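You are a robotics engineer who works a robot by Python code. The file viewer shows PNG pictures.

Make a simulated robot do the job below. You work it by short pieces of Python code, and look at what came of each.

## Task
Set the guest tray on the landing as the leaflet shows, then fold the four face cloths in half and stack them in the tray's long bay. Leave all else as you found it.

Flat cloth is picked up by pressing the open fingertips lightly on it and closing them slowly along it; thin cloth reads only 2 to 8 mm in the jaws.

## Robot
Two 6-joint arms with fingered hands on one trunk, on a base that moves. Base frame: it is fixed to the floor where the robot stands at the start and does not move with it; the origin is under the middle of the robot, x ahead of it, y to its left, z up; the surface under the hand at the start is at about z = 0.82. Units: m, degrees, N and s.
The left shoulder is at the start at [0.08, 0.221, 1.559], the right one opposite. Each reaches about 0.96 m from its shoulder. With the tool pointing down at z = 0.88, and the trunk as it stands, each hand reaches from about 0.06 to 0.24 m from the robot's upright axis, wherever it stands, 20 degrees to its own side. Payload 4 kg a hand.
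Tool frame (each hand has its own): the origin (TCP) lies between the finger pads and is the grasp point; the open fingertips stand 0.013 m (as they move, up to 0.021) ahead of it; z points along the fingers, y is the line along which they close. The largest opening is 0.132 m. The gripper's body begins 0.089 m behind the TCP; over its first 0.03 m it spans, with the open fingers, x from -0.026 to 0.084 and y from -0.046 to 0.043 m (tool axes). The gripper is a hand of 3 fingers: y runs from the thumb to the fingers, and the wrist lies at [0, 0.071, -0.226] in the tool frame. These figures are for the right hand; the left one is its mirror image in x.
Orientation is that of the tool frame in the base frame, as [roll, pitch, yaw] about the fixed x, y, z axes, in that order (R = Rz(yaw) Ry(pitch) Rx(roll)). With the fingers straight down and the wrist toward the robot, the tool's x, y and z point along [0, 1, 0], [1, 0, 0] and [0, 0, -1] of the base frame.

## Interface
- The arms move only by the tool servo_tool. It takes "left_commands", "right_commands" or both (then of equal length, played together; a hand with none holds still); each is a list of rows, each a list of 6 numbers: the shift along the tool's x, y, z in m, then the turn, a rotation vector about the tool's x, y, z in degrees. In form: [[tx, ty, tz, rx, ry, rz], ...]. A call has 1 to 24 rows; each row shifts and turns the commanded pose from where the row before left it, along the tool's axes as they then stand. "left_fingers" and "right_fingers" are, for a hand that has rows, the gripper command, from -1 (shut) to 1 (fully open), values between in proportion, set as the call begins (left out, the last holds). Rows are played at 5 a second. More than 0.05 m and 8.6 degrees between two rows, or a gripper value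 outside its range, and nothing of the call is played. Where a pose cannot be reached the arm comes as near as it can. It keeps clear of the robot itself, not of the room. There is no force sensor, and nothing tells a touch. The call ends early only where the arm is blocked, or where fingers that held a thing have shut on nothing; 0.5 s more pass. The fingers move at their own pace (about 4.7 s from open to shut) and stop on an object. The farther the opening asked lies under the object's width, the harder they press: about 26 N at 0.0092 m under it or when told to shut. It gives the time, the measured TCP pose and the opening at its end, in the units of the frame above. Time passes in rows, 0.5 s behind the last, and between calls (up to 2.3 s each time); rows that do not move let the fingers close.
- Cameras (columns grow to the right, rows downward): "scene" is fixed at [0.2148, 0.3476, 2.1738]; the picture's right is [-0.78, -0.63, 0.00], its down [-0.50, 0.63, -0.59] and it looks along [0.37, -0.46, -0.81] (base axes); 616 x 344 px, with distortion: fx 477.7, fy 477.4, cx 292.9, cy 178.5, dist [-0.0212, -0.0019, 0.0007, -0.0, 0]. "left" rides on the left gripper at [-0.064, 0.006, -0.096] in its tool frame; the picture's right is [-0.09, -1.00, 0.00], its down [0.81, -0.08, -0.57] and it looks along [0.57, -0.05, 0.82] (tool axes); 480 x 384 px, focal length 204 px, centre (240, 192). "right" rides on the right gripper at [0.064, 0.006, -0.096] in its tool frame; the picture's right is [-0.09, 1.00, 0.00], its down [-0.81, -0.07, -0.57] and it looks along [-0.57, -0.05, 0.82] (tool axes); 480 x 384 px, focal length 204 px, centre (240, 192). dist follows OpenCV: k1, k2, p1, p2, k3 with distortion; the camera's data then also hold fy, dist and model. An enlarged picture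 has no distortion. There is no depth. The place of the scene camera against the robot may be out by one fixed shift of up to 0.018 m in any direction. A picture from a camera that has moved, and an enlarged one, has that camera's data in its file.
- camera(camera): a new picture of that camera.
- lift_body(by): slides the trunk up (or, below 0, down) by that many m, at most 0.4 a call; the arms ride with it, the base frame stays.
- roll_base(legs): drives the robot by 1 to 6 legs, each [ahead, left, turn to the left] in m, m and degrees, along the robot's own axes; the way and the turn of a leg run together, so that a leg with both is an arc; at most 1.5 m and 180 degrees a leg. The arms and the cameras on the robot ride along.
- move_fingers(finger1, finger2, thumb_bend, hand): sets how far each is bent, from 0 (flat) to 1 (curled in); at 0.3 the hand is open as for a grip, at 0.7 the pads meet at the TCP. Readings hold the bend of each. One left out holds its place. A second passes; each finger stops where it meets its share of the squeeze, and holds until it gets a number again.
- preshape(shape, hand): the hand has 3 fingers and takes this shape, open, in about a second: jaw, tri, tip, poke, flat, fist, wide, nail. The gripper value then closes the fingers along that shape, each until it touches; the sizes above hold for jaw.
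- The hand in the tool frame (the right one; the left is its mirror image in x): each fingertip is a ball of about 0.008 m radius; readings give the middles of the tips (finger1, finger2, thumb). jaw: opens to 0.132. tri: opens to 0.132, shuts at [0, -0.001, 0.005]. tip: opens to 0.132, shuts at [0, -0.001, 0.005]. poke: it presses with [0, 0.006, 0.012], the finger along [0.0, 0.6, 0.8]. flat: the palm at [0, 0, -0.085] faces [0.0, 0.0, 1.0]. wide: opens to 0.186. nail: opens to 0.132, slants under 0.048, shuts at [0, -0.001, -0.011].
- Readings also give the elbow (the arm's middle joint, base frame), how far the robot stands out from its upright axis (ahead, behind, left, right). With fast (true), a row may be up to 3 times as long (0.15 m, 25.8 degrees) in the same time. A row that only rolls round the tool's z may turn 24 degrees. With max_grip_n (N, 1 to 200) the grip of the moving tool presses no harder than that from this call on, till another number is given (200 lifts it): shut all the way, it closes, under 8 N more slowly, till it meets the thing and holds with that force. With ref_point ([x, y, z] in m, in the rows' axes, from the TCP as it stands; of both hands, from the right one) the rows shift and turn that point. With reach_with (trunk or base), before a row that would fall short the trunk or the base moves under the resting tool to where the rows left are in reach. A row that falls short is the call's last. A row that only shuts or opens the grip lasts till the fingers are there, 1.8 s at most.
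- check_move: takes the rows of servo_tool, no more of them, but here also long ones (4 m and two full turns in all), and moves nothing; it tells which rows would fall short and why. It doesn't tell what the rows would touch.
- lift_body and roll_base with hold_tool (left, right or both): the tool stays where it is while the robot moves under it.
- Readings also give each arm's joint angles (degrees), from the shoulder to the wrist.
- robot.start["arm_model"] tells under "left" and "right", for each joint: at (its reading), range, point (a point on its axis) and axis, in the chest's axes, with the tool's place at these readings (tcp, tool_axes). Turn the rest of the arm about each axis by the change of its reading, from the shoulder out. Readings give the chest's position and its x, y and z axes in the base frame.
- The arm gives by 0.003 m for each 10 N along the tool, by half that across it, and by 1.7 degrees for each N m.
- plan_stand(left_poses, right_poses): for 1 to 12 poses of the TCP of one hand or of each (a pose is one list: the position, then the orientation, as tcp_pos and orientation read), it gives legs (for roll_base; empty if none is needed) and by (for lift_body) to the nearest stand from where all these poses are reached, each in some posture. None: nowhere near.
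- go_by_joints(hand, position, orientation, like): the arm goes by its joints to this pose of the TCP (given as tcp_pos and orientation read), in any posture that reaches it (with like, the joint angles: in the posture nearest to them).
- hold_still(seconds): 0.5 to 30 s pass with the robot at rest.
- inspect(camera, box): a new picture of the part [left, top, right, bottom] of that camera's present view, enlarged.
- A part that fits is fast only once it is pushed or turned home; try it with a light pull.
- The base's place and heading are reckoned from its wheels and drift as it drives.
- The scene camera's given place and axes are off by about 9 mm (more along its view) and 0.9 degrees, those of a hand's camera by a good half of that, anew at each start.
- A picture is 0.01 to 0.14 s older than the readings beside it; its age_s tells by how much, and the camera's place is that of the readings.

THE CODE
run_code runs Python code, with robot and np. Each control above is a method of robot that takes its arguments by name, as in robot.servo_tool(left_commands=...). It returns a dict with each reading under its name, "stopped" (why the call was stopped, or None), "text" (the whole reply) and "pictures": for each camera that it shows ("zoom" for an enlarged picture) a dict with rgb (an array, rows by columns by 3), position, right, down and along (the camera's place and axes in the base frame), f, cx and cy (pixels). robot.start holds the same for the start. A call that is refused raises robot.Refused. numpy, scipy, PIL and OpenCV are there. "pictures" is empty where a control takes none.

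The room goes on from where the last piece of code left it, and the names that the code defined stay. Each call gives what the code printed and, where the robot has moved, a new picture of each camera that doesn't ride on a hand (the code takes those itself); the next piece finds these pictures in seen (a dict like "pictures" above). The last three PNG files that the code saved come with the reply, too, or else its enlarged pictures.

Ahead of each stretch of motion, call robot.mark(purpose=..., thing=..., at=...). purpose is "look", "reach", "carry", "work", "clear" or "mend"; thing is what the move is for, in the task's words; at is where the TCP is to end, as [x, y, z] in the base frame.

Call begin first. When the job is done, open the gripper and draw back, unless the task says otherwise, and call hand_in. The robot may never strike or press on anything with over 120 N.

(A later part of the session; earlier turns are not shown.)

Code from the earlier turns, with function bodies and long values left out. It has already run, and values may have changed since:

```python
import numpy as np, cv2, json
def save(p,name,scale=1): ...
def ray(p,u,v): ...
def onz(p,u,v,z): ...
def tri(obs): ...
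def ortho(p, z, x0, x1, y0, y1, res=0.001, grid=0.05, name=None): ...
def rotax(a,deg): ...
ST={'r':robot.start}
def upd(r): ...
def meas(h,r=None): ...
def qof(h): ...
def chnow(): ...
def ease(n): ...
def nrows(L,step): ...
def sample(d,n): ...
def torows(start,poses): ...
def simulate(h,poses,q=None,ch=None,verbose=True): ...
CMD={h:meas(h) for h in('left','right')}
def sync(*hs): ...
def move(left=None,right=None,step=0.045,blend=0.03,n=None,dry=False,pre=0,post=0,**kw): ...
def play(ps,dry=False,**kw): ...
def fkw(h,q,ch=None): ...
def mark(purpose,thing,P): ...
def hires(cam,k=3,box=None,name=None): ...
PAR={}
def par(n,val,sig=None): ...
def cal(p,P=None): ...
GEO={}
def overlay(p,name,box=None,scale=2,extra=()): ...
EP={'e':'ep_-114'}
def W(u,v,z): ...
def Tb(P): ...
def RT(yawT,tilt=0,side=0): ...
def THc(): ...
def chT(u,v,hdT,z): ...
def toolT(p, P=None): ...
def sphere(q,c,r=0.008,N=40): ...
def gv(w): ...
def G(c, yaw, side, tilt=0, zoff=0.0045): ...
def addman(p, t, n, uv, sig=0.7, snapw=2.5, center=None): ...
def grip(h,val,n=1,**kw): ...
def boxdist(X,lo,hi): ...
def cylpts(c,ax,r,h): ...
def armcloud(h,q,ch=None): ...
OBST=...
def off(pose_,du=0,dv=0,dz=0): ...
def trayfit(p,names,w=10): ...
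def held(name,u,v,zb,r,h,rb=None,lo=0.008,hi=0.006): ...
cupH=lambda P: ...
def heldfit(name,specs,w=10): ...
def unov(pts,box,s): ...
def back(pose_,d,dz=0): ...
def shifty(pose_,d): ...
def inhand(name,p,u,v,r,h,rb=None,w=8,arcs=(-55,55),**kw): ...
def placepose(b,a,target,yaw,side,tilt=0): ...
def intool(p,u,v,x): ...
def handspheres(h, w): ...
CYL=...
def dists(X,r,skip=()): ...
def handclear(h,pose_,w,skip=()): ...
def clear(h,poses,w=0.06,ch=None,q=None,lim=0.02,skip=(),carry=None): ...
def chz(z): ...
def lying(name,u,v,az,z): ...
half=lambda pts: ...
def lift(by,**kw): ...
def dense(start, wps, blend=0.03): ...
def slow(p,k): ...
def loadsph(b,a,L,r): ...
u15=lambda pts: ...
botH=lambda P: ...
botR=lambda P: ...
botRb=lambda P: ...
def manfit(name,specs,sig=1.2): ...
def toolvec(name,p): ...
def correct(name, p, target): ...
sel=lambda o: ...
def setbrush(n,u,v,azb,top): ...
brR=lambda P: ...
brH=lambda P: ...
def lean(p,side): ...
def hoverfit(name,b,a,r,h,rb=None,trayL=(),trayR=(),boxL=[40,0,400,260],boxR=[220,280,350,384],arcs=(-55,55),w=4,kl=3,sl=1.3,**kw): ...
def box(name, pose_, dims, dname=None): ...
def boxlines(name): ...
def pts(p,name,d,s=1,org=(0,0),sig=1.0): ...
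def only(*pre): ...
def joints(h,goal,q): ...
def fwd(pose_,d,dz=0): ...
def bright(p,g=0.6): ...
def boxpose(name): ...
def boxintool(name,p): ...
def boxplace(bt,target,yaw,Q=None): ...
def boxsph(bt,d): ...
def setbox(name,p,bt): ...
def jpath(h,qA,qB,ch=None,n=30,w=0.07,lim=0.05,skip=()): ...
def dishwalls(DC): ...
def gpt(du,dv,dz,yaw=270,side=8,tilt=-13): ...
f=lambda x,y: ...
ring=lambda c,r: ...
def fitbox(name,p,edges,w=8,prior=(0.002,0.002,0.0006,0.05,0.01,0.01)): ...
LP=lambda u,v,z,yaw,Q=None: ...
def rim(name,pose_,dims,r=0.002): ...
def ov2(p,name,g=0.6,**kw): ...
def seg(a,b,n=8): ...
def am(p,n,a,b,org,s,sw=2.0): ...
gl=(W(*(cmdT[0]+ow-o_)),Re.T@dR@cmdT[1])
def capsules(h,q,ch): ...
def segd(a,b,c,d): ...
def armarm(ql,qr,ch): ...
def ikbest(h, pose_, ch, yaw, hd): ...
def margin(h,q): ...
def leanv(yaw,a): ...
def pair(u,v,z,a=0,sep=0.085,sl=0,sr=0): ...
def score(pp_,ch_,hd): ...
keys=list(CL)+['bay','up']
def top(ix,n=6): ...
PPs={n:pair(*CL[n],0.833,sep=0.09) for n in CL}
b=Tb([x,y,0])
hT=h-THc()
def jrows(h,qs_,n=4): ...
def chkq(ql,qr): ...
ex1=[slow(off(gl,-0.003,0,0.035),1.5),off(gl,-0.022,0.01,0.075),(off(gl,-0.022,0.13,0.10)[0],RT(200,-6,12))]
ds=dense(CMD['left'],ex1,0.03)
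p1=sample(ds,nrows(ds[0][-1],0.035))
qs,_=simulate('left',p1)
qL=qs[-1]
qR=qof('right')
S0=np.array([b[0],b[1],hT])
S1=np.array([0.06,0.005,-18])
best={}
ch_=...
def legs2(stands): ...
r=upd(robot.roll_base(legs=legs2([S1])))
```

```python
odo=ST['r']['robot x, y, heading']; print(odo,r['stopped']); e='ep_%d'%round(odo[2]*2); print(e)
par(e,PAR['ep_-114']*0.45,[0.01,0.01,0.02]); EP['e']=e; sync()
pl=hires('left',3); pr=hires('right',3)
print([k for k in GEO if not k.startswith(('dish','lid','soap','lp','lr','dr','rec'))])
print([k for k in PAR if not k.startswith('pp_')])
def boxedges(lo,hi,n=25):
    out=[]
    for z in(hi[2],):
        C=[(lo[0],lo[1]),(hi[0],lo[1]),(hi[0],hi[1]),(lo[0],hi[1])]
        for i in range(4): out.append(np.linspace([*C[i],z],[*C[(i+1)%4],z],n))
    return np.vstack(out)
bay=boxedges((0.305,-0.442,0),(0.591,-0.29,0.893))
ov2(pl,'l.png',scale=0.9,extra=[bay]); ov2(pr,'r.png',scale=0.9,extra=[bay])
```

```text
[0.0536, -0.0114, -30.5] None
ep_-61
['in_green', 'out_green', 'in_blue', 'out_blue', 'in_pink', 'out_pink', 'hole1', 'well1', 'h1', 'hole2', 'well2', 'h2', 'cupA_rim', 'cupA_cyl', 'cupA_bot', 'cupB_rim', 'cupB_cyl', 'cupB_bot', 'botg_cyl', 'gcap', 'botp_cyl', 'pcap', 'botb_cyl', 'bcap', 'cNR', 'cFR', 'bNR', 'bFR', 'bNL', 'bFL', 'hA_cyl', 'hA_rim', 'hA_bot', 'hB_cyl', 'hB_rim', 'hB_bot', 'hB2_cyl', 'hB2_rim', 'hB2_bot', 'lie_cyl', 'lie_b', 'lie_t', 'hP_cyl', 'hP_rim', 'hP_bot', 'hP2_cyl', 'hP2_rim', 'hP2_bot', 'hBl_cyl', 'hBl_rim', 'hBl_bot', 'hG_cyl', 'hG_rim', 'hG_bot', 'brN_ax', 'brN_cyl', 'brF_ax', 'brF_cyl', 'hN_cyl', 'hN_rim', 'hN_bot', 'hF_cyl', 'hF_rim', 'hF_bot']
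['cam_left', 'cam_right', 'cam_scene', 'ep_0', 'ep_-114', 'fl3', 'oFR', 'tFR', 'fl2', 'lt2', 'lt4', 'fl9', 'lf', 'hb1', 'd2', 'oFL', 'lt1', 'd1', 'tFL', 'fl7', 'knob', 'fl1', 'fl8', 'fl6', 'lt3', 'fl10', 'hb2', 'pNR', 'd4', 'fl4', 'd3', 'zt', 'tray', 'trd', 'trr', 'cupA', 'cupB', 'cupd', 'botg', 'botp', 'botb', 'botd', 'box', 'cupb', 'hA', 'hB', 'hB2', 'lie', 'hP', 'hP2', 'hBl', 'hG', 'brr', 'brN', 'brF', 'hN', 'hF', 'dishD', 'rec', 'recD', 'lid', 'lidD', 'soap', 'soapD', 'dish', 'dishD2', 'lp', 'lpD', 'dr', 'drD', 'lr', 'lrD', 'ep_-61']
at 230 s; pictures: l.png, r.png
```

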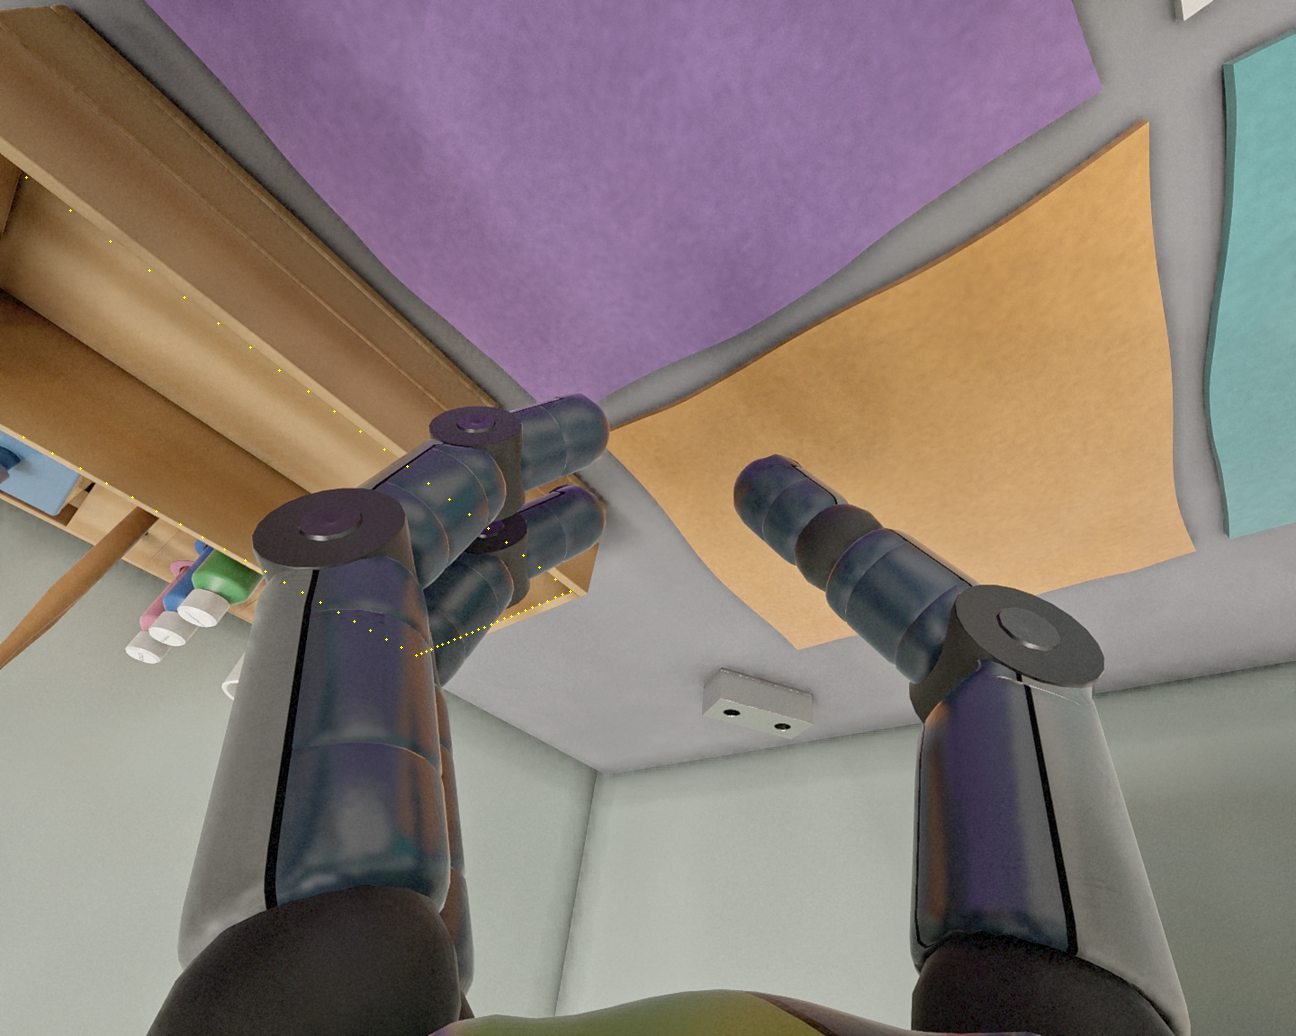

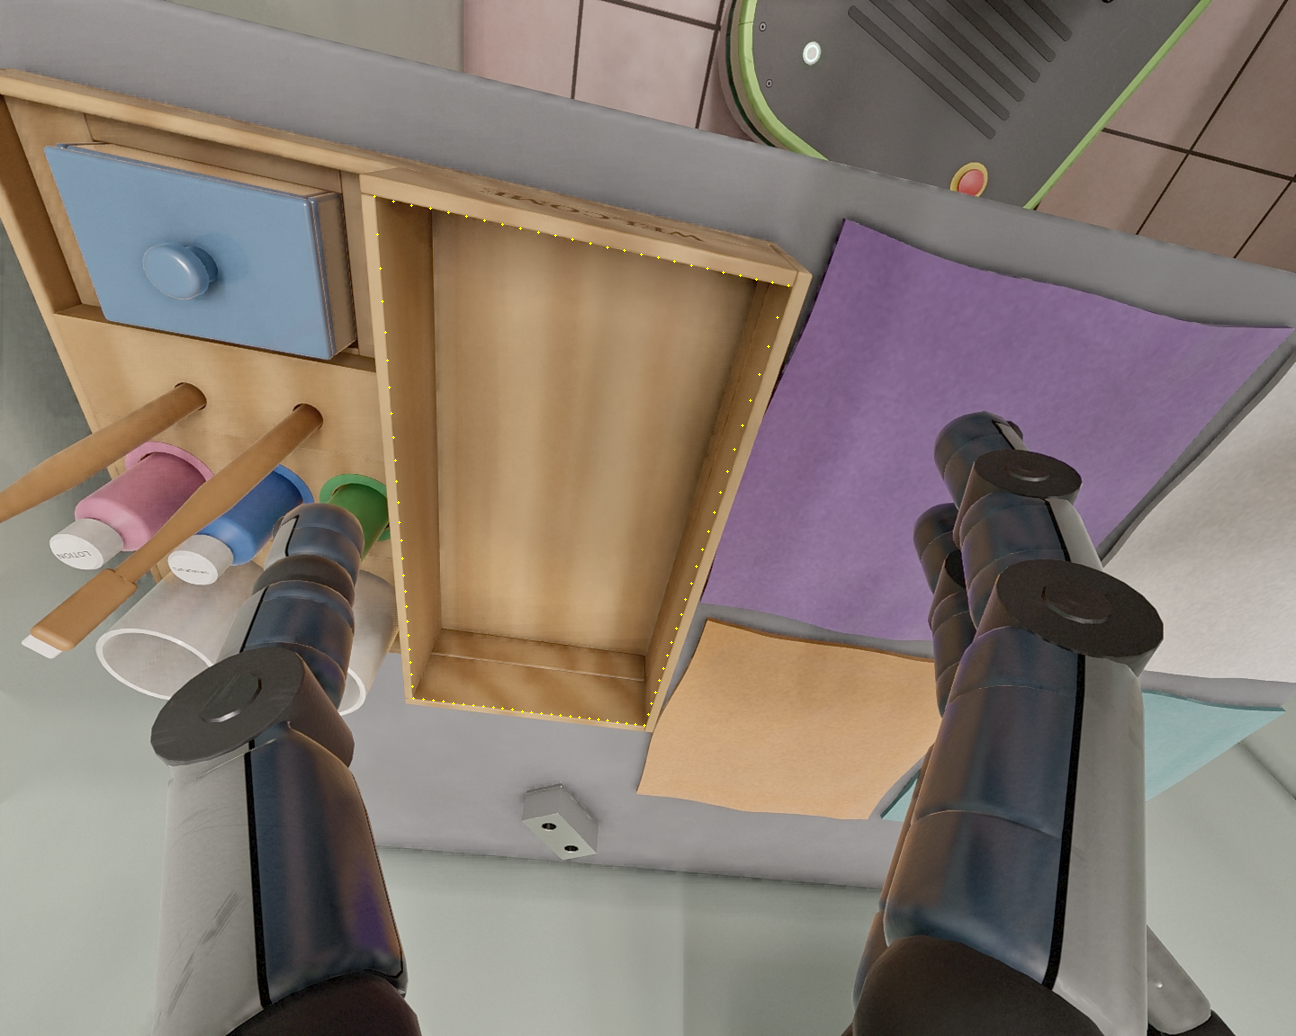

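```python
cl,cr=cal(pl),cal(pr); f=lambda p:((p[0]+0.5)/0.9-0.5,(p[1]+0.5)/0.9-0.5)
ref={'oNL':(0.555,-0.001),'oFL':(0.807,-0.009),'oFR':(0.803,-0.257),'pFL':(0.536,-0.011),'tNR':(0.553,0.020),'tFR':(0.804,0.007),'oNR':(0.551,-0.250)}
Lp={'oNL':(1149,123),'oFL':(1195,550),'oFR':(797,649),'pFL':(1102,87),'tNR':(1233,65),'tFR':(1231,537)}
Rp={'oNR':(706,623),'oFR':(638,793)}
for k,p in Lp.items(): print('L',k,((onz(cl,*f(p),0.8255)[:2]-ref[k])*1000).round(1))
for k,p in Rp.items(): print('R',k,((onz(cr,*f(p),0.8255)[:2]-ref[k])*1000).round(1))
print('oFR tri',tri([(cl,*f(Lp['oFR'])),(cr,*f(Rp['oFR']))]))
print('bay FL outer',tri([(cl,*f((587,594))),(cr,*f((652,731)))]))
for k,p,z in(('NR',(376,196),0.893),('NL',(794,286),0.893),('FL',(646,724),0.893),('FR',(415,698),0.893),('floor FR',(441,629),0.832),('floor FL',(645,655),0.832),('lid',(309,200),0.863),('lid2',(330,357),0.863),('pNR',(846,220),0.8255),('pNL',(1291,327),0.8255)): print(k,onz(cr,*f(p),z).round(4))
a=ortho(cr,0.8255,0.26,0.57,-0.29,0.03,res=0.0004,grid=0.02,name='a.png'); a=ortho(cl,0.8255,0.26,0.57,-0.29,0.03,res=0.0004,grid=0.02,name='b.png')
pz=hires('left',6,[410,0,480,60]); save(pz,'c.png',2)
```

```text
L oNL [ 1.6 -1.5]
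L oFL [-0.8 -1.4]
L oFR [-1.4 -1.4]
L pFL [ 0.8 -1.5]
L tNR [ 0.9 -1.1]
L tFR [-1.4 -1.5]
R oNR [ 4.  -0.5]
R oFR [-0.7  1. ]
oFR tri (array([ 0.798211  , -0.2567553 ,  0.82773186]), [0.0, 0.0])
bay FL outer (array([ 0.5974665 , -0.28383216,  0.89260951]), [0.0002, 0.0002])
NR [ 0.3046 -0.4415  0.893 ]
NL [ 0.3046 -0.2877  0.893 ]
FL [ 0.5895 -0.2895  0.893 ]
FR [ 0.5903 -0.4411  0.893 ]
floor FR [ 0.592  -0.4428  0.832 ]
floor FL [ 0.5913 -0.2899  0.832 ]
lid [ 0.3163 -0.4797  0.863 ]
lid2 [ 0.381 -0.48   0.863]
pNR [ 0.2837 -0.2542  0.8255]
pNL [ 0.2853 -0.0075  0.8255]
at 230 s; pictures: a.png, b.png, c.png
```

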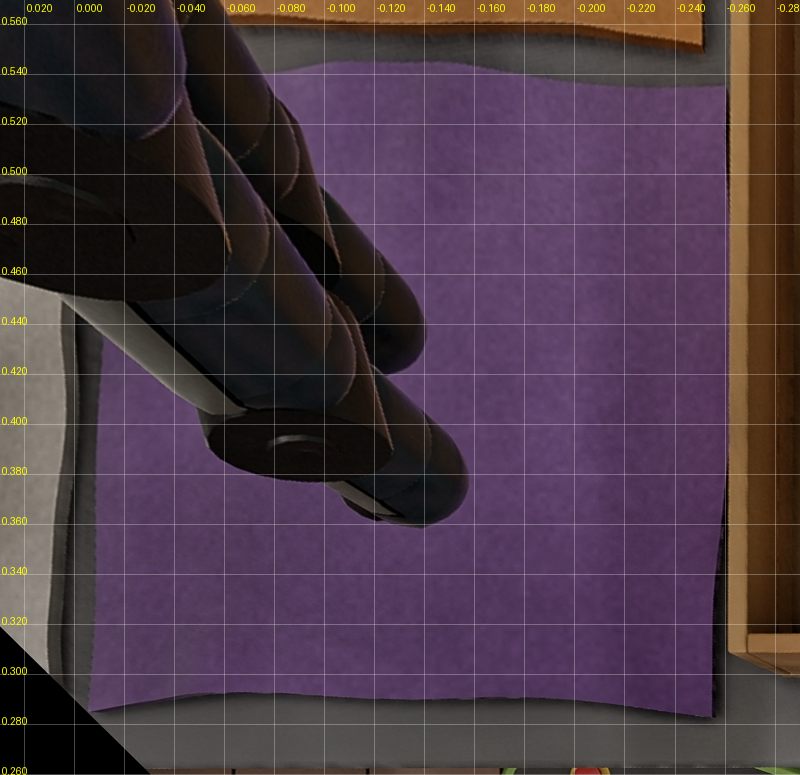

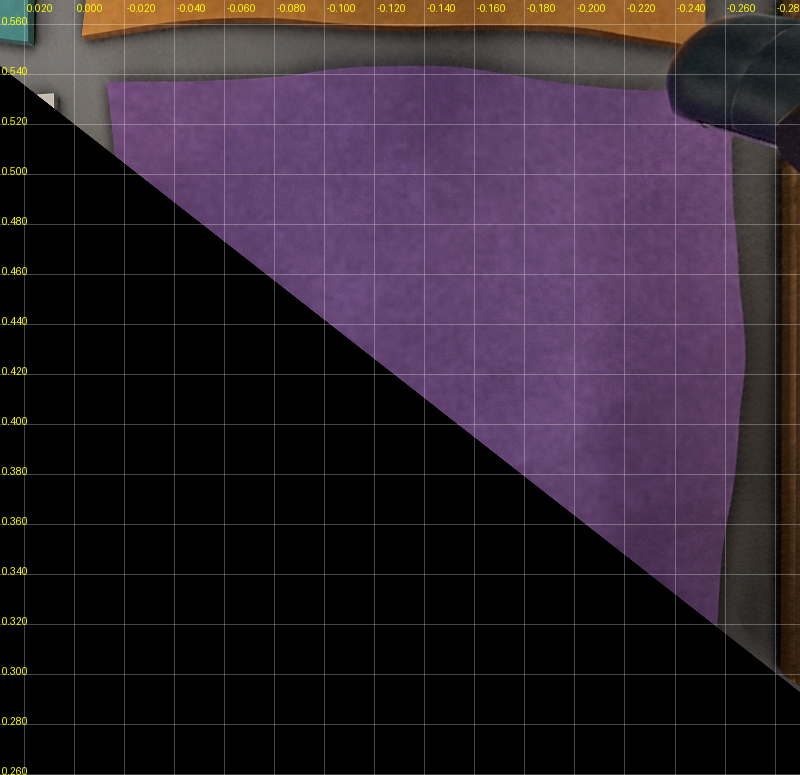

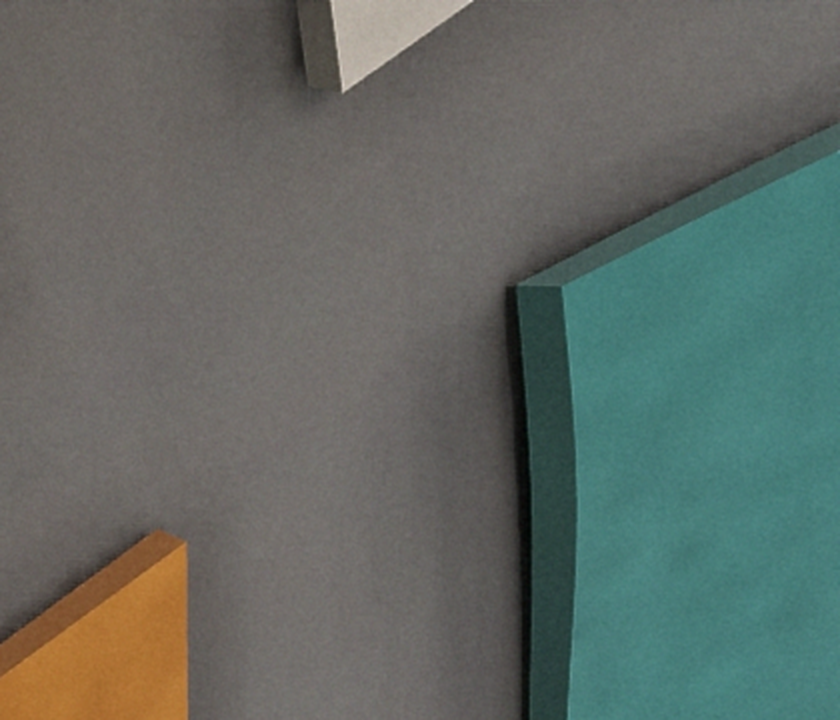

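```python
cz=cal(pz); b_=onz(cz,517/2,286/2,0.8212); 
o_,d_=ray(cz,562/2,286/2); tt=((b_-o_)[:2]@d_[:2])/(d_[:2]@d_[:2]); print('thick',(o_+tt*d_-b_).round(4), onz(cz,506/2,286/2,0.8203).round(4),b_.round(4))
for k in('divider','bayL','bayN','bayF'): print(k,OBST[k])
OBST['divider']=([0.2985,-0.448,0.8],[0.598,-0.4415,0.8935]); OBST['bayL']=([0.2985,-0.289,0.8],[0.598,-0.282,0.8935])
ch=chnow(); hd=-18
def pair2(far,near,z,a=0,sl=0,sr=0,ar=None):
    yaw=np.degrees(np.arctan2(far[1]-near[1],far[0]-near[0]))
    return G((*far,z),90+yaw,sl,a),G((*near,z),270+yaw,sr,-(a if ar is None else ar))
far,near=(0.504,-0.136),(0.324,-0.131)
hl,hr=pair2(far,near,0.872)
qLh,e1=ikbest('left',hl,ch,90,hd); qRh,e2=ikbest('right',hr,ch,270,hd); print(qLh.round(0),qRh.round(0),e1,e2,armarm(qLh,qRh,ch))
def jsample(h,qs_,n,ch=None):
    # smooth joint-space path through the given joint vectors
    from scipy.interpolate import CubicSpline
    Q=np.array([qof(h)]+list(qs_),float); s=np.r_[0,np.cumsum(np.abs(np.diff(Q,axis=0)).max(1))]; cs=CubicSpline(s/s[-1],Q,bc_type='natural') if len(Q)>2 else (lambda x:Q[0]+x*(Q[1]-Q[0]))
    return [cs(x) for x in ease(n)]
def both(QL,QR,ch=None,w=(0.055,0.055),lim=0.05):
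    ch=ch or chnow(); best={}; aa=(1,)
    for i,(a,b_) in enumerate(zip(QL,QR)):
        aa=min(aa,(*armarm(a,b_,ch),i))
        for h,q,ww in(('left',a,w[0]),('right',b_,w[1])):
            D={k:dists(X,0) for k,X in armcloud(h,q,ch).items() if k!='cam'}; D['hand']=handclear(h,fkw(h,q,ch),ww)
            for k,d in D.items():
                for n_,x in d.items():
                    if x<best.get((h[0],k,n_),(lim,))[0]: best[(h[0],k,n_)]=(round(x,3),i)
    print('arm-arm',round(aa[0],3),aa[1:],best)
n=36; QL=jsample('left',[qLh],n); QR=jsample('right',[qRh],n); both(QL,QR,w=(0.055,0.11),lim=0.07)
for a,b_ in list(zip(QL,QR))[::4]: print(Tb(fkw('left',a)[0]).round(3),Tb(fkw('right',b_)[0]).round(3))
rows=np.array(torows(CMD['right'],[fkw('right',q) for q in QR])); print(np.linalg.norm(rows[:,3:],axis=1).max(),np.linalg.norm(rows[:,:3],axis=1).max())
```

```text
thick [-0.0004  0.0004  0.0044] [0.554  0.0183 0.8203] [0.554  0.0185 0.8212]
divider ([0.299, -0.4485, 0.8], [0.598, -0.442, 0.8935])
bayL ([0.299, -0.29, 0.8], [0.598, -0.283, 0.8935])
bayN ([0.299, -0.448, 0.8], [0.305, -0.283, 0.8935])
bayF ([0.591, -0.448, 0.8], [0.598, -0.283, 0.8935])
[-21.   2.  95.  32. -72. 125.] [-25. -18. 114.  40. -89. 100.] 8.368455640453289e-05 2.233729086393756e-07 (np.float64(0.052557321713363234), 'fl', 'cam')
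arm-arm -0.0 ('cam', 'fing', 14) {('r', 'hand', 'bayL'): (0.039, 29), ('r', 'hand', 'table'): (0.039, 33), ('l', 'hand', 'table'): (0.04, 35)}
[ 0.498 -0.144  0.982] [ 0.342 -0.333  1.015]
[ 0.521 -0.178  0.978] [ 0.387 -0.287  1.   ]
[ 0.547 -0.199  0.98 ] [ 0.426 -0.249  0.996]
[ 0.573 -0.203  0.981] [ 0.453 -0.225  0.995]
[ 0.594 -0.191  0.974] [ 0.467 -0.213  0.987]
[ 0.603 -0.169  0.957] [ 0.466 -0.207  0.969]
[ 0.596 -0.146  0.931] [ 0.447 -0.2    0.941]
[ 0.57  -0.131  0.903] [ 0.41  -0.183  0.909]
[ 0.53  -0.129  0.882] [ 0.358 -0.154  0.884]
7.042272266375909 0.01769739552041573
at 230 s; pictures: none, as the robot has not moved
```

```python
def bow(h,qB,n,d):
    q0=qof(h); return [q0+a*(qB-q0)+np.sin(np.pi*a)*np.array(d,float) for a in ease(n)]
n=31
QL=bow('left',qLh,n,[12,0,2,0,0,0]); QR=bow('right',qRh,n,[11,0,4,0,0,0]); both(QL,QR,w=(0.055,0.11),lim=0.07)
for a,b_ in list(zip(QL,QR))[::3]: print(Tb(fkw('left',a)[0]).round(3),Tb(fkw('right',b_)[0]).round(3),a.round(0),b_.round(0))
PL=[fkw('left',q) for q in QL]; PR=[fkw('right',q) for q in QR]; PL[-1]=hl; PR[-1]=hr
for h,P_ in(('left',PL),('right',PR)):
    rows=np.array(torows(CMD[h],P_)); print(np.linalg.norm(rows[:,3:],axis=1).max(),np.linalg.norm(rows[:,:3],axis=1).max(),rows[0].round(4))
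def chk2(PL,PR):
    k=int(np.ceil(len(PL)/24)); ix=sorted(set(list(range(k-1,len(PL),k))+[len(PL)-1]))
    print(robot.check_move(left_commands=torows(CMD['left'],[PL[i] for i in ix]),right_commands=torows(CMD['right'],[PR[i] for i in ix]))['text'].split('left fingertips')[0][:700])
chk2(PL,PR)
```

```text
arm-arm 0.04 ('drum', 'drum', 0) {('r', 'hand', 'bayL'): (0.024, 25), ('l', 'hand', 'table'): (0.04, 30), ('r', 'hand', 'table'): (0.04, 30), ('r', 'hand', 'bayN'): (0.067, 28)}
[ 0.502 -0.142  0.982] [ 0.343 -0.335  1.015] [ -36.    5.  109.  -37. -107.  -84.] [ -10.  -14.  135.  -35.  -99. -124.]
[ 0.544 -0.152  0.983] [ 0.38  -0.313  1.01 ] [ -31.    5.  108.  -30. -103.  -63.] [  -8.  -15.  134.  -28.  -98. -102.]
[ 0.59  -0.15   0.989] [ 0.416 -0.3    1.015] [ -26.    4.  107.  -23. -100.  -42.] [ -6. -15. 133. -20. -97. -79.]
[ 0.629 -0.137  0.995] [ 0.445 -0.294  1.022] [-22.   4. 106. -16. -96. -20.] [ -5. -16. 132. -12. -96. -56.]
[ 0.658 -0.116  0.995] [ 0.464 -0.292  1.024] [-19.   4. 105.  -9. -93.   1.] [ -6. -16. 130.  -5. -95. -33.]
[ 0.671 -0.095  0.986] [ 0.473 -0.289  1.015] [-17.   3. 104.  -2. -89.  23.] [ -7. -16. 128.   3. -94. -10.]
[ 0.667 -0.081  0.966] [ 0.469 -0.278  0.994] [-16.   3. 102.   5. -86.  44.] [ -9. -17. 126.  11. -93.  13.]
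[ 0.645 -0.079  0.939] [ 0.451 -0.255  0.961] [-16.   3. 100.  12. -82.  66.] [-12. -17. 123.  18. -92.  36.]
[ 0.605 -0.09   0.91 ] [ 0.419 -0.218  0.924] [-18.   2.  98.  20. -78.  87.] [-17. -18. 120.  26. -91.  59.]
[ 0.551 -0.113  0.887] [ 0.37  -0.171  0.892] [-20.   2.  96.  27. -75. 109.] [-21. -18. 117.  34. -90.  82.]
[ 0.504 -0.136  0.877] [ 0.324 -0.131  0.877] [-21.   2.  95.  32. -72. 125.] [-25. -18. 114.  40. -89. 100.]
8.222075743463892 0.023022707447991196 [ 2.9000e-03 -2.8000e-03 -6.0000e-04 -8.3290e-01  2.3551e+00 -2.7448e+00]
7.951373039535546 0.02703368339149421 [-5.2000e-03  5.1000e-03  4.0000e-04 -7.2650e-01 -2.6066e+00  2.2503e+00]
every row is in reach
at 230 s; pictures: scene
```

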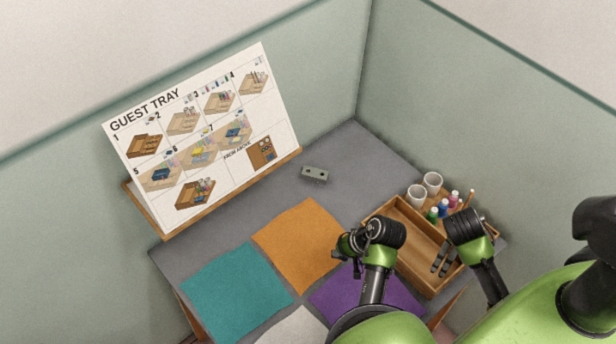

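```python
mark('reach','purple face cloth',W(*far,0.837))
r=play({'left':PL,'right':PR},left_fingers=gv(0.055),right_fingers=gv(0.055))
pl=hires('left',2); pr=hires('right',2); save(bright(pl,0.7),'l.png'); save(bright(pr,0.7),'r.png')
def tips(h):
    P_,R_=meas(h); return np.array([Tb(P_+R_@np.array(t)) for t in ST['r'][h+'_fingertips']])
print(tips('left').round(4),tips('right').round(4))
```

```text
left T [ 0.5037 -0.137   0.8764] err mm [-0.3 -1.  -0.1] deg 0.22 w 0.0537 q [-21.   1.  96.  32. -72. 125.]
right T [ 0.3231 -0.1316  0.8761] err mm [-0.9 -0.6 -0.4] deg 0.29 w 0.0543 q [-26. -19. 114.  39. -89. 100.]
stopped None clock 237.9 chest z 1.4738
[[ 0.5171 -0.1019  0.8713]
 [ 0.493  -0.1017  0.8709]
 [ 0.5033 -0.1728  0.8721]] [[ 0.335  -0.1672  0.8706]
 [ 0.31   -0.1663  0.8704]
 [ 0.3233 -0.0944  0.8723]]
at 238 s; pictures: scene, l.png, r.png
```

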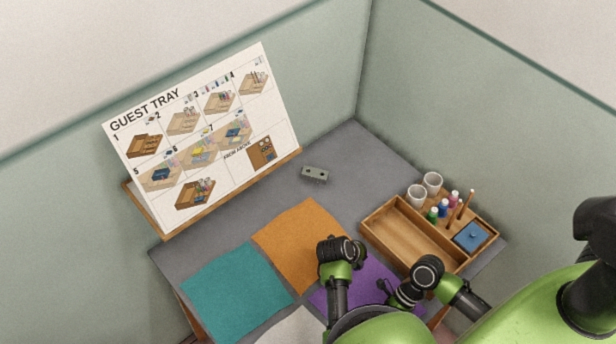

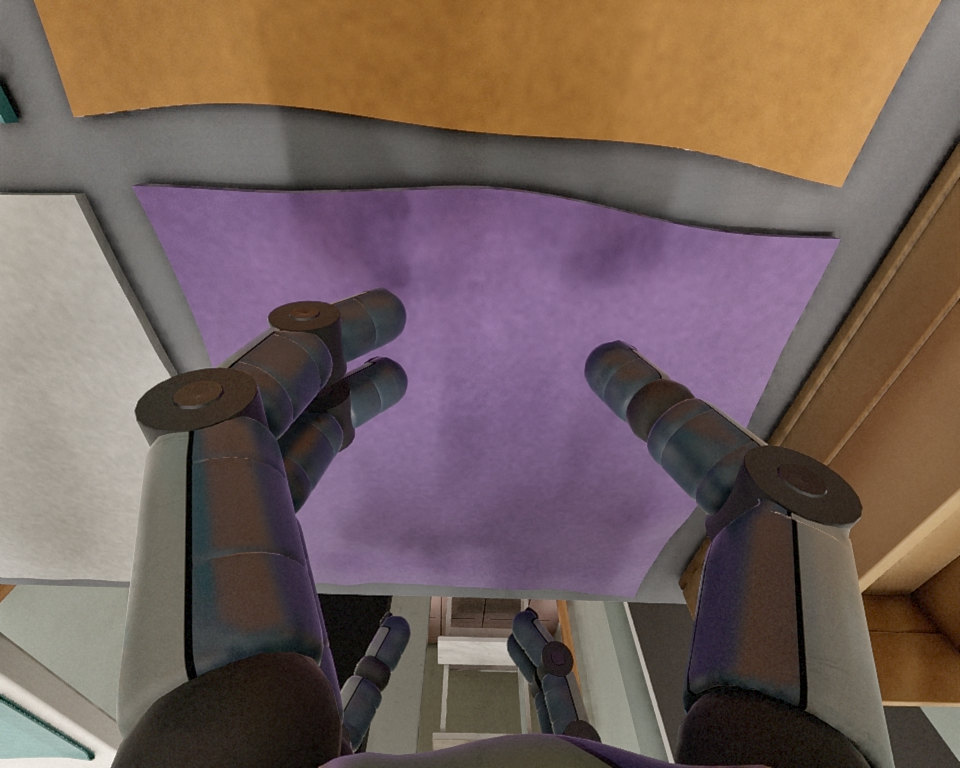

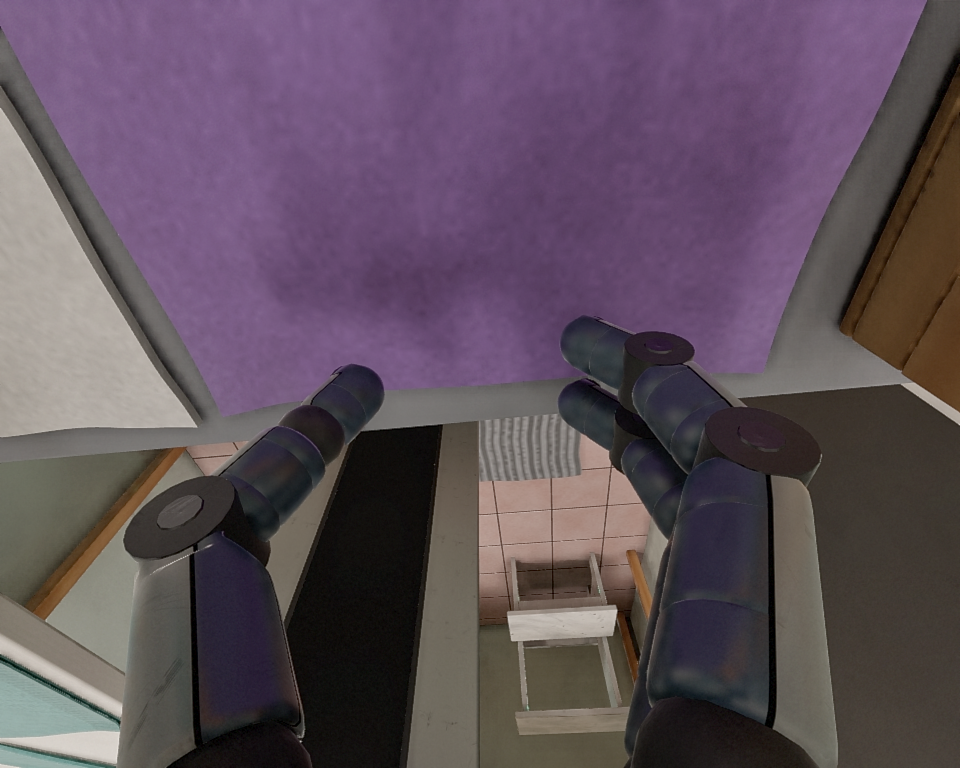

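```python
cl,cr=cal(pl),cal(pr)
FL,FR=onz(cl,133,185,0.8256),onz(cl,839,238,0.8256); NL,NR=onz(cr,218,415,0.8256),onz(cr,765,372,0.8256); print(FL.round(4),FR.round(4),NL.round(4),NR.round(4))
def pinchpose(far,near,z):
    yaw=np.degrees(np.arctan2(far[1]-near[1],far[0]-near[0]))
    return G((*far,z),90+yaw,0,-0.8),G((*near,z),270+yaw,0,-1.2)
far,near=(0.504,-0.1355),(0.326,-0.1305)
gL,gR=pinchpose(far,near,0.8322)
r=move(left=[off(gL,0,0,0.01),slow(gL,2.5)],right=[off(gR,0,0,0.01),slow(gR,2.5)],step=0.016)
print(tips('left').round(4),tips('right').round(4))
pl=hires('left',2); pr=hires('right',2); save(bright(pl,0.7),'l.png'); save(bright(pr,0.7),'r.png')
```

```text
[ 0.5381 -0.0128  0.8256] [ 0.536  -0.2607  0.8256] [ 0.2849 -0.0042  0.8256] [ 0.2814 -0.257   0.8256]
left T [ 0.5042 -0.1366  0.838 ] err mm [ 0.2 -1.   1.3] deg 0.14 w 0.054 q [-22.   2.  88.  32. -67. 122.]
right T [ 0.3256 -0.1304  0.8377] err mm [-0.4  0.   1. ] deg 0.30 w 0.0543 q [-27. -18. 108.  38. -83.  97.]
stopped None clock 239.4 chest z 1.4739
[[ 0.5176 -0.1015  0.8335]
 [ 0.4935 -0.1012  0.833 ]
 [ 0.5032 -0.1736  0.8331]] [[ 0.3376 -0.1661  0.8328]
 [ 0.3126 -0.1652  0.8325]
 [ 0.3258 -0.0932  0.8333]]
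at 239 s; pictures: scene, l.png, r.png
```

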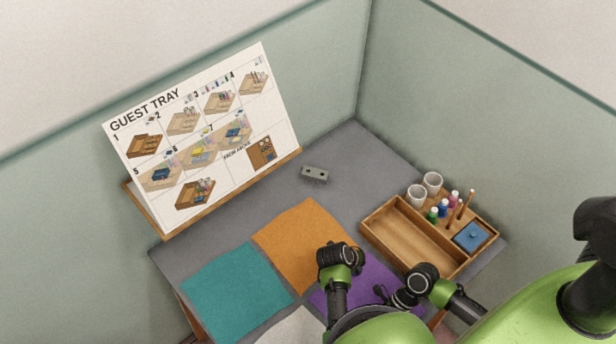

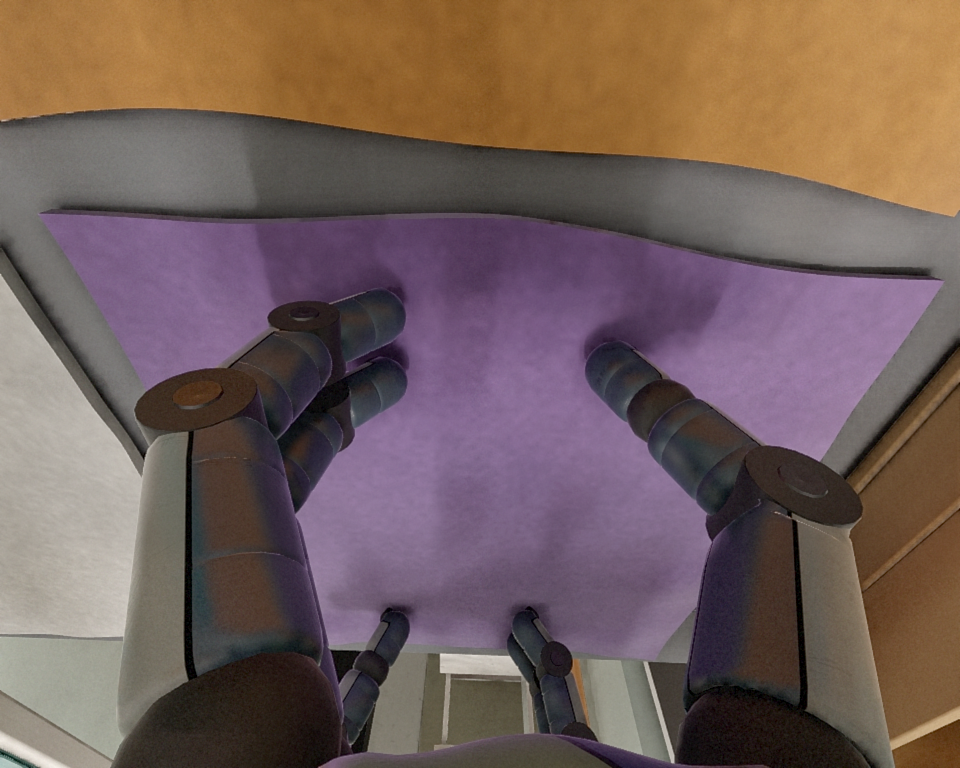

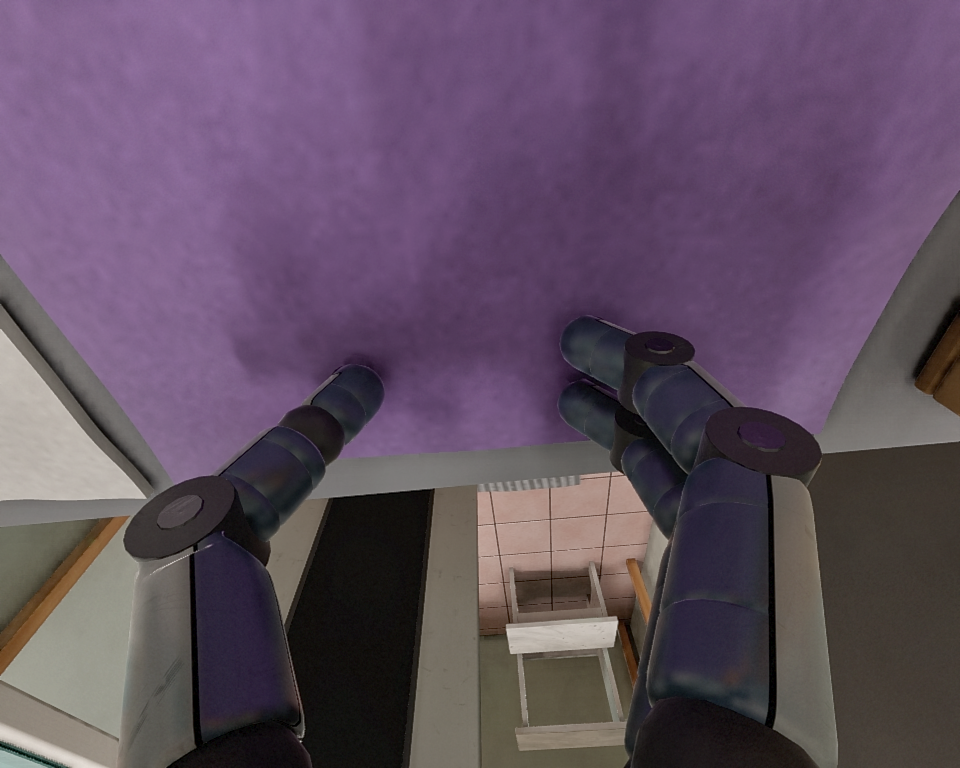

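```python
mark('work','purple face cloth',gL[0])
r=play({'left':[gL]*8,'right':[gR]*8},left_fingers=-1,right_fingers=-1,max_grip_n=7.5)
print(r['left_fingertips'],r['right_fingertips'])
pl=hires('left',2); pr=hires('right',2); save(bright(pl,0.7),'l.png'); save(bright(pr,0.7),'r.png')
```

```text
left T [ 0.504  -0.1364  0.8385] err mm [ 0.  -0.9  1.8] deg 0.10 w 0.0 q [-22.   2.  88.  32. -67. 122.]
right T [ 0.3258 -0.1307  0.8379] err mm [-0.2 -0.3  1.2] deg 0.23 w 0.0006 q [-27. -18. 108.  38. -83.  97.]
stopped None clock 243.5 chest z 1.4738
[[-0.0124, 0.0099, 0.0058], [0.012, 0.0105, 0.006], [0.0002, -0.0089, 0.0042]] [[0.0121, 0.0053, 0.0058], [-0.0115, 0.0059, 0.0068], [-0.0001, -0.013, 0.004]]
at 244 s; pictures: scene, l.png, r.png
```

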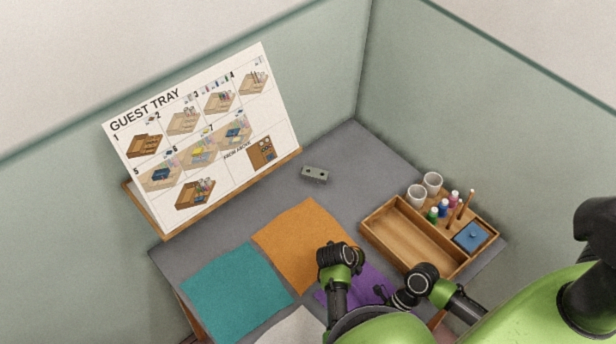

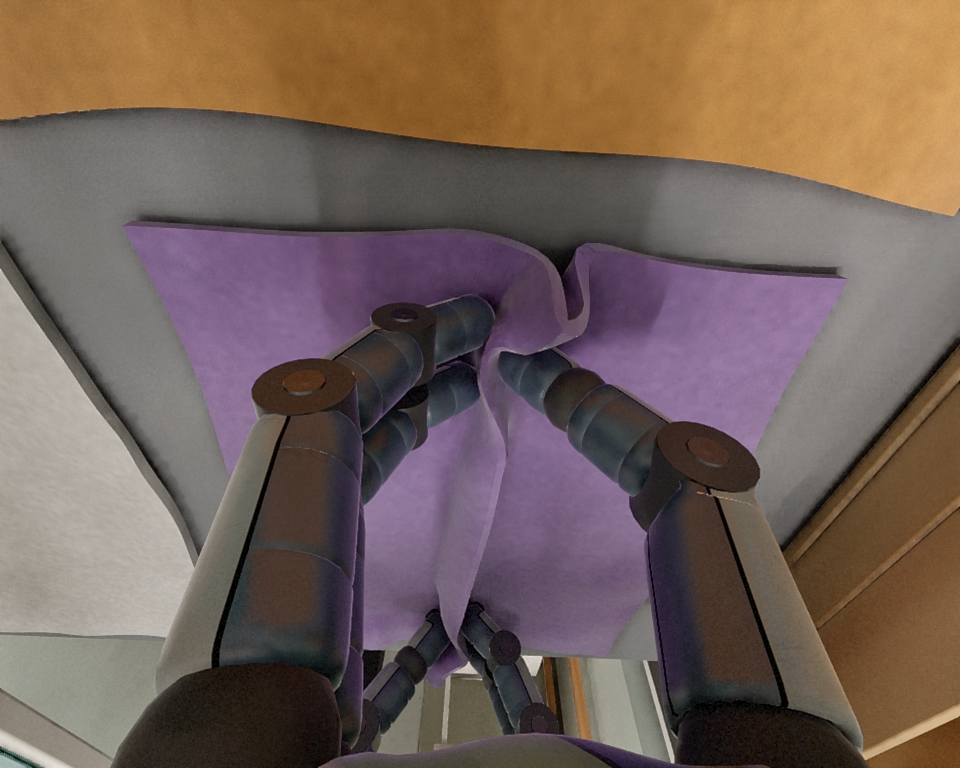

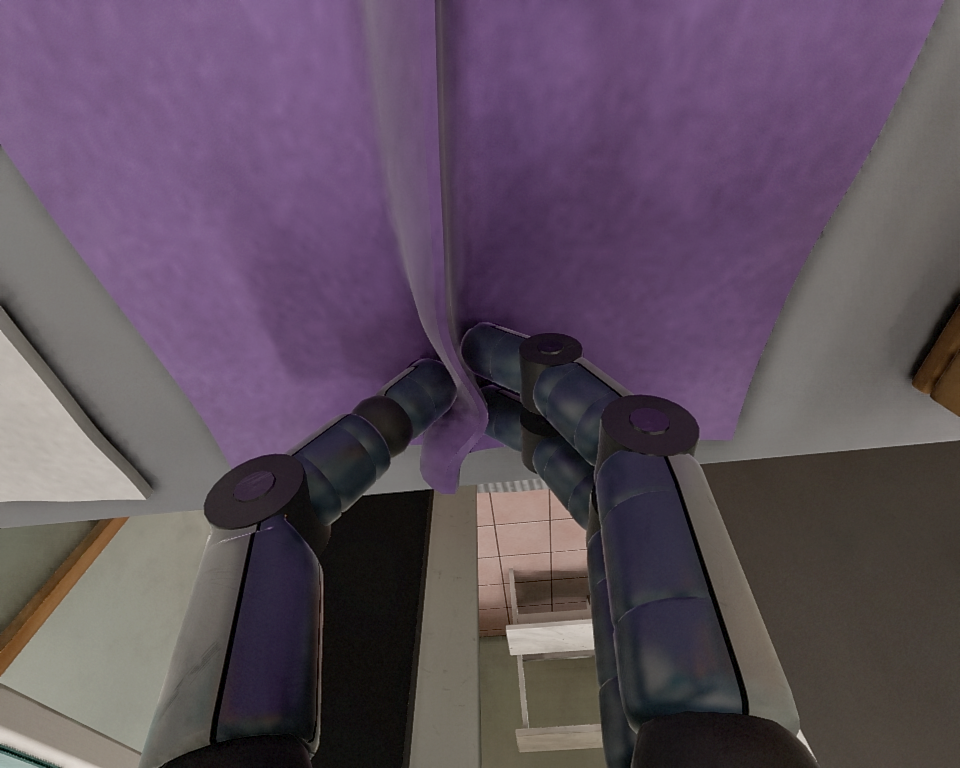

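```python
uL,uR=off(gL,0.001,0,0.125),off(gR,-0.001,0,0.125)
ps=move(left=[slow(off(gL,0,0,0.02),1.5),uL],right=[slow(off(gR,0,0,0.02),1.5),uR],step=0.018,dry=True)
mark('work','purple face cloth',uL[0])
r=play(ps,max_grip_n=12)
print(r['left_fingertips'],r['right_fingertips'])
pl=hires('left',2); pr=hires('right',2); save(bright(pl,0.7),'l.png'); save(bright(pr,0.7),'r.png'); ps_=hires('scene',4,[290,200,470,344]); save(ps_,'s.png')
```

```text
rows 9
left ik err 0.0001 max dq 3 qend [-21.   4. 107.  30. -85. 133.] qmin [-21.   2.  88.  30. -85. 122.] qmax [-21.   4. 107.  32. -68. 133.] elbow zmin 1.10 vmin 0.15 wrist vmin -0.068
right ik err 0.0001 max dq 3 qend [ -26.  -16.  127.   39. -100.  110.] qmin [ -26.  -18.  108.   38. -100.   97.] qmax [-26. -16. 127.  39. -84. 110.] elbow zmin 1.10 vmin -0.24 wrist vmin -0.196
every row is in reach
left fingertips at the last pose, as now bent (base frame): [[0.481, -0.229, 0.956], [0.458, -0.223, 0.956], [0.465, -0.245, 0.956]]
right fingertips at the last pose, as now bent (base frame): [[0.302, -0.204, 0.956], [0.279, -0.198, 0.956], [0.295, -0.182, 0.958]]
left T [ 0.5052 -0.1364  0.9615] err mm [ 0.2 -0.8 -0.2] deg 0.10 w 0.0 q [-22.   4. 108.  30. -85. 133.]
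right T [ 0.325  -0.1304  0.9619] err mm [-0.   0.   0.2] deg 0.23 w 0.0009 q [ -27.  -17.  128.   39. -100.  110.]
stopped None clock 246.5 chest z 1.4738
[[-0.0124, 0.0099, 0.0058], [0.0122, 0.0101, 0.0057], [0.0002, -0.0089, 0.0042]] [[0.0123, 0.0049, 0.0059], [-0.0125, 0.005, 0.0048], [-0.0001, -0.013, 0.004]]
at 248 s; pictures: scene, l.png, r.png, s.png
```

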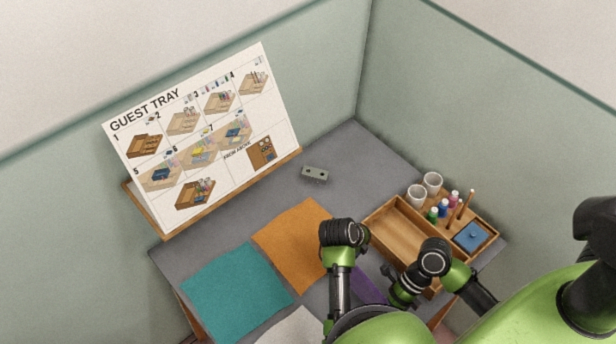

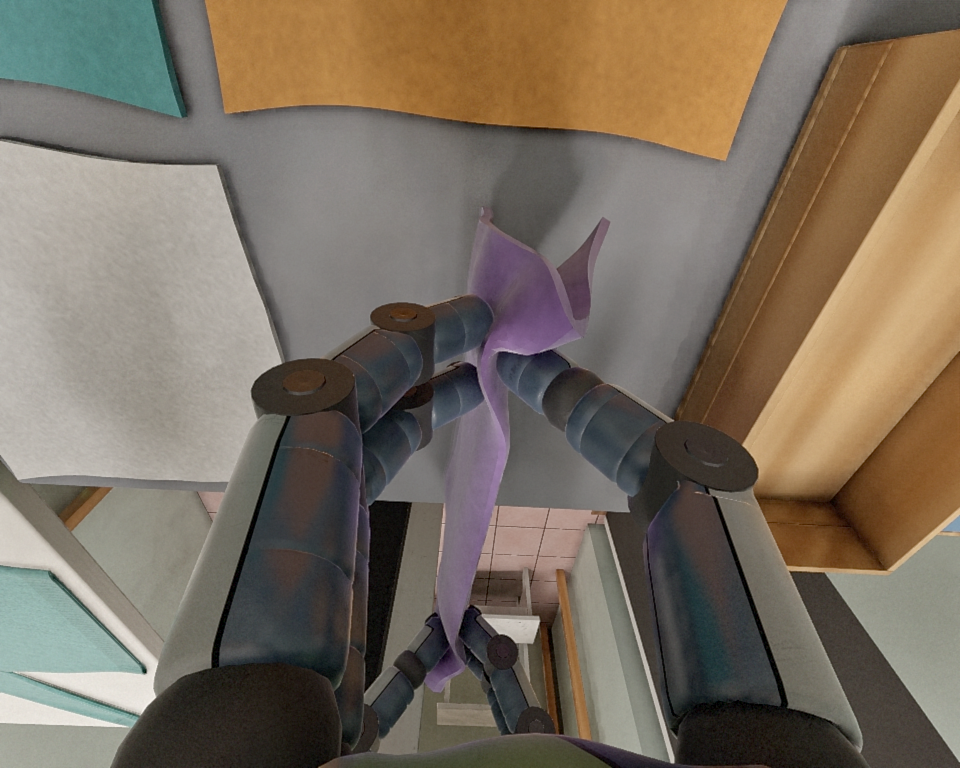

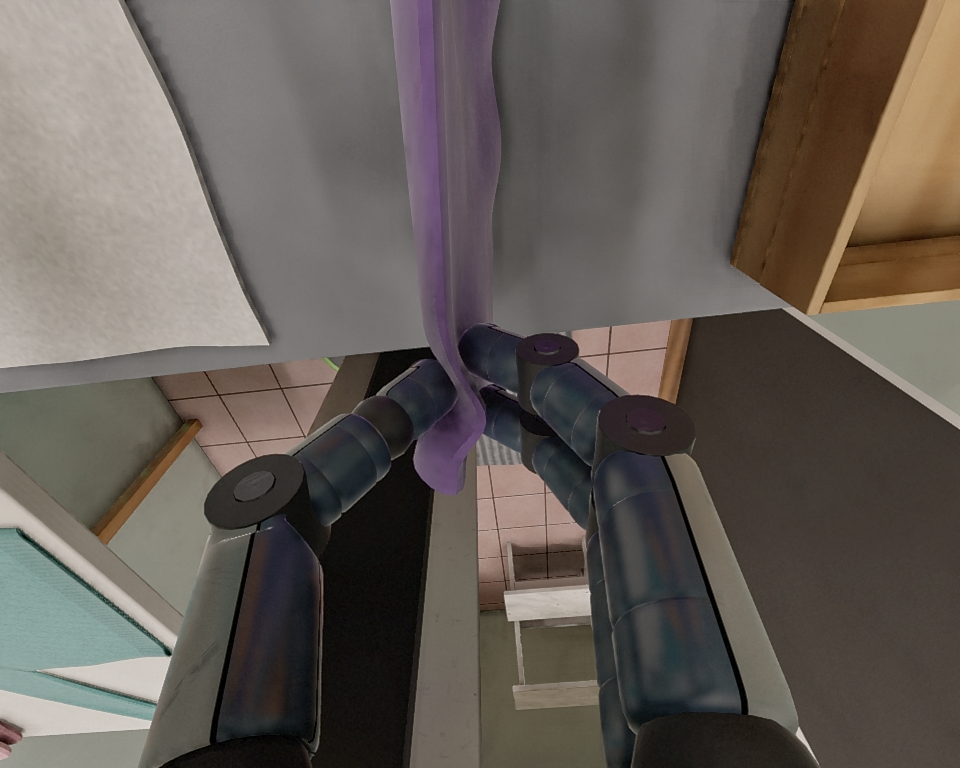

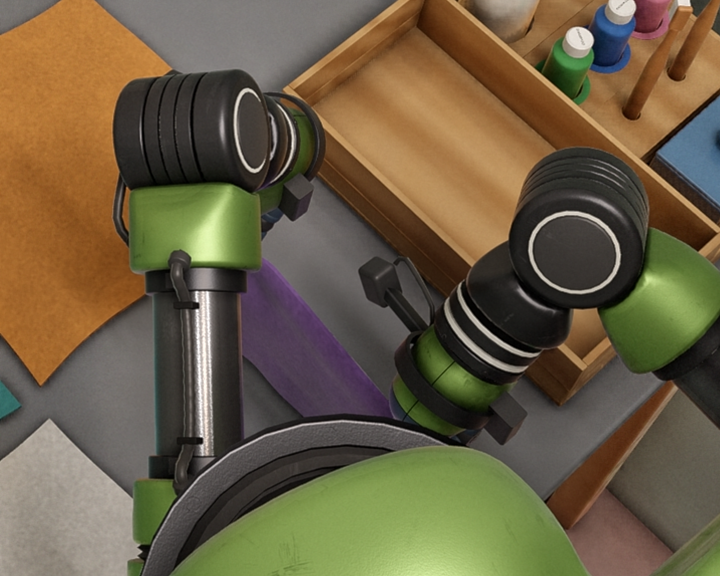

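```python
UB=0.448
def PB(v,z,a=0,sl=0,sr=0,du=0.003,sep=0.090,ar=None): return G((UB+du+sep,v,z),90,sl,a),G((UB+du-sep,v,z),270,sr,-(a if ar is None else ar))
for sl,sr,a in((0,0,3),(-6,0,3),(-8,-6,3),(-8,6,3),(-8,6,8)):
    out=[]
    for v,z in((-0.25,0.957),(-0.30,0.94),(-0.35,0.89),(-0.392,0.853),(-0.40,0.90)):
        pp_=PB(v,z,a,sl,sr); s_,ql,qr=score(pp_,ch,-18); out.append((round(s_,3),int(ql[2]),int(qr[4]),round(armarm(ql,qr,ch)[0],3)))
    print(sl,sr,a,out)
```

```text
0 0 3 [(np.float64(-0.006), 87, -115, np.float64(0.05)), (np.float64(-0.023), 76, -115, np.float64(0.043)), (np.float64(-0.01), 55, -115, np.float64(0.049)), (np.float64(0.001), 20, -114, np.float64(0.052)), (np.float64(-0.04), 39, -115, np.float64(0.04))]
-6 0 3 [(np.float64(-0.006), 91, -115, np.float64(0.036)), (np.float64(-0.023), 79, -115, np.float64(0.03)), (np.float64(-0.01), 59, -115, np.float64(0.035)), (np.float64(0.001), 33, -114, np.float64(0.039)), (np.float64(-0.04), 46, -115, np.float64(0.027))]
-8 -6 3 [(np.float64(-0.029), 92, -115, np.float64(0.014)), (np.float64(-0.045), 81, -115, np.float64(0.009)), (np.float64(-0.028), 61, -115, np.float64(0.016)), (np.float64(-0.013), 35, -115, np.float64(0.022)), (np.float64(-0.056), 47, -115, np.float64(0.009))]
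-8 6 3 [(np.float64(0.011), 92, -111, np.float64(0.044)), (np.float64(0.0), 81, -115, np.float64(0.044)), (np.float64(0.005), 61, -113, np.float64(0.044)), (np.float64(0.011), 35, -111, np.float64(0.044)), (np.float64(-0.023), 47, -115, np.float64(0.037))]
-8 6 8 [(np.float64(0.017), 94, -110, np.float64(0.044)), (np.float64(0.007), 83, -112, np.float64(0.044)), (np.float64(0.015), 64, -110, np.float64(0.044)), (np.float64(0.021), 41, -108, np.float64(0.044)), (np.float64(-0.005), 52, -115, np.float64(0.042))]
at 248 s; pictures: none, as the robot has not moved
```

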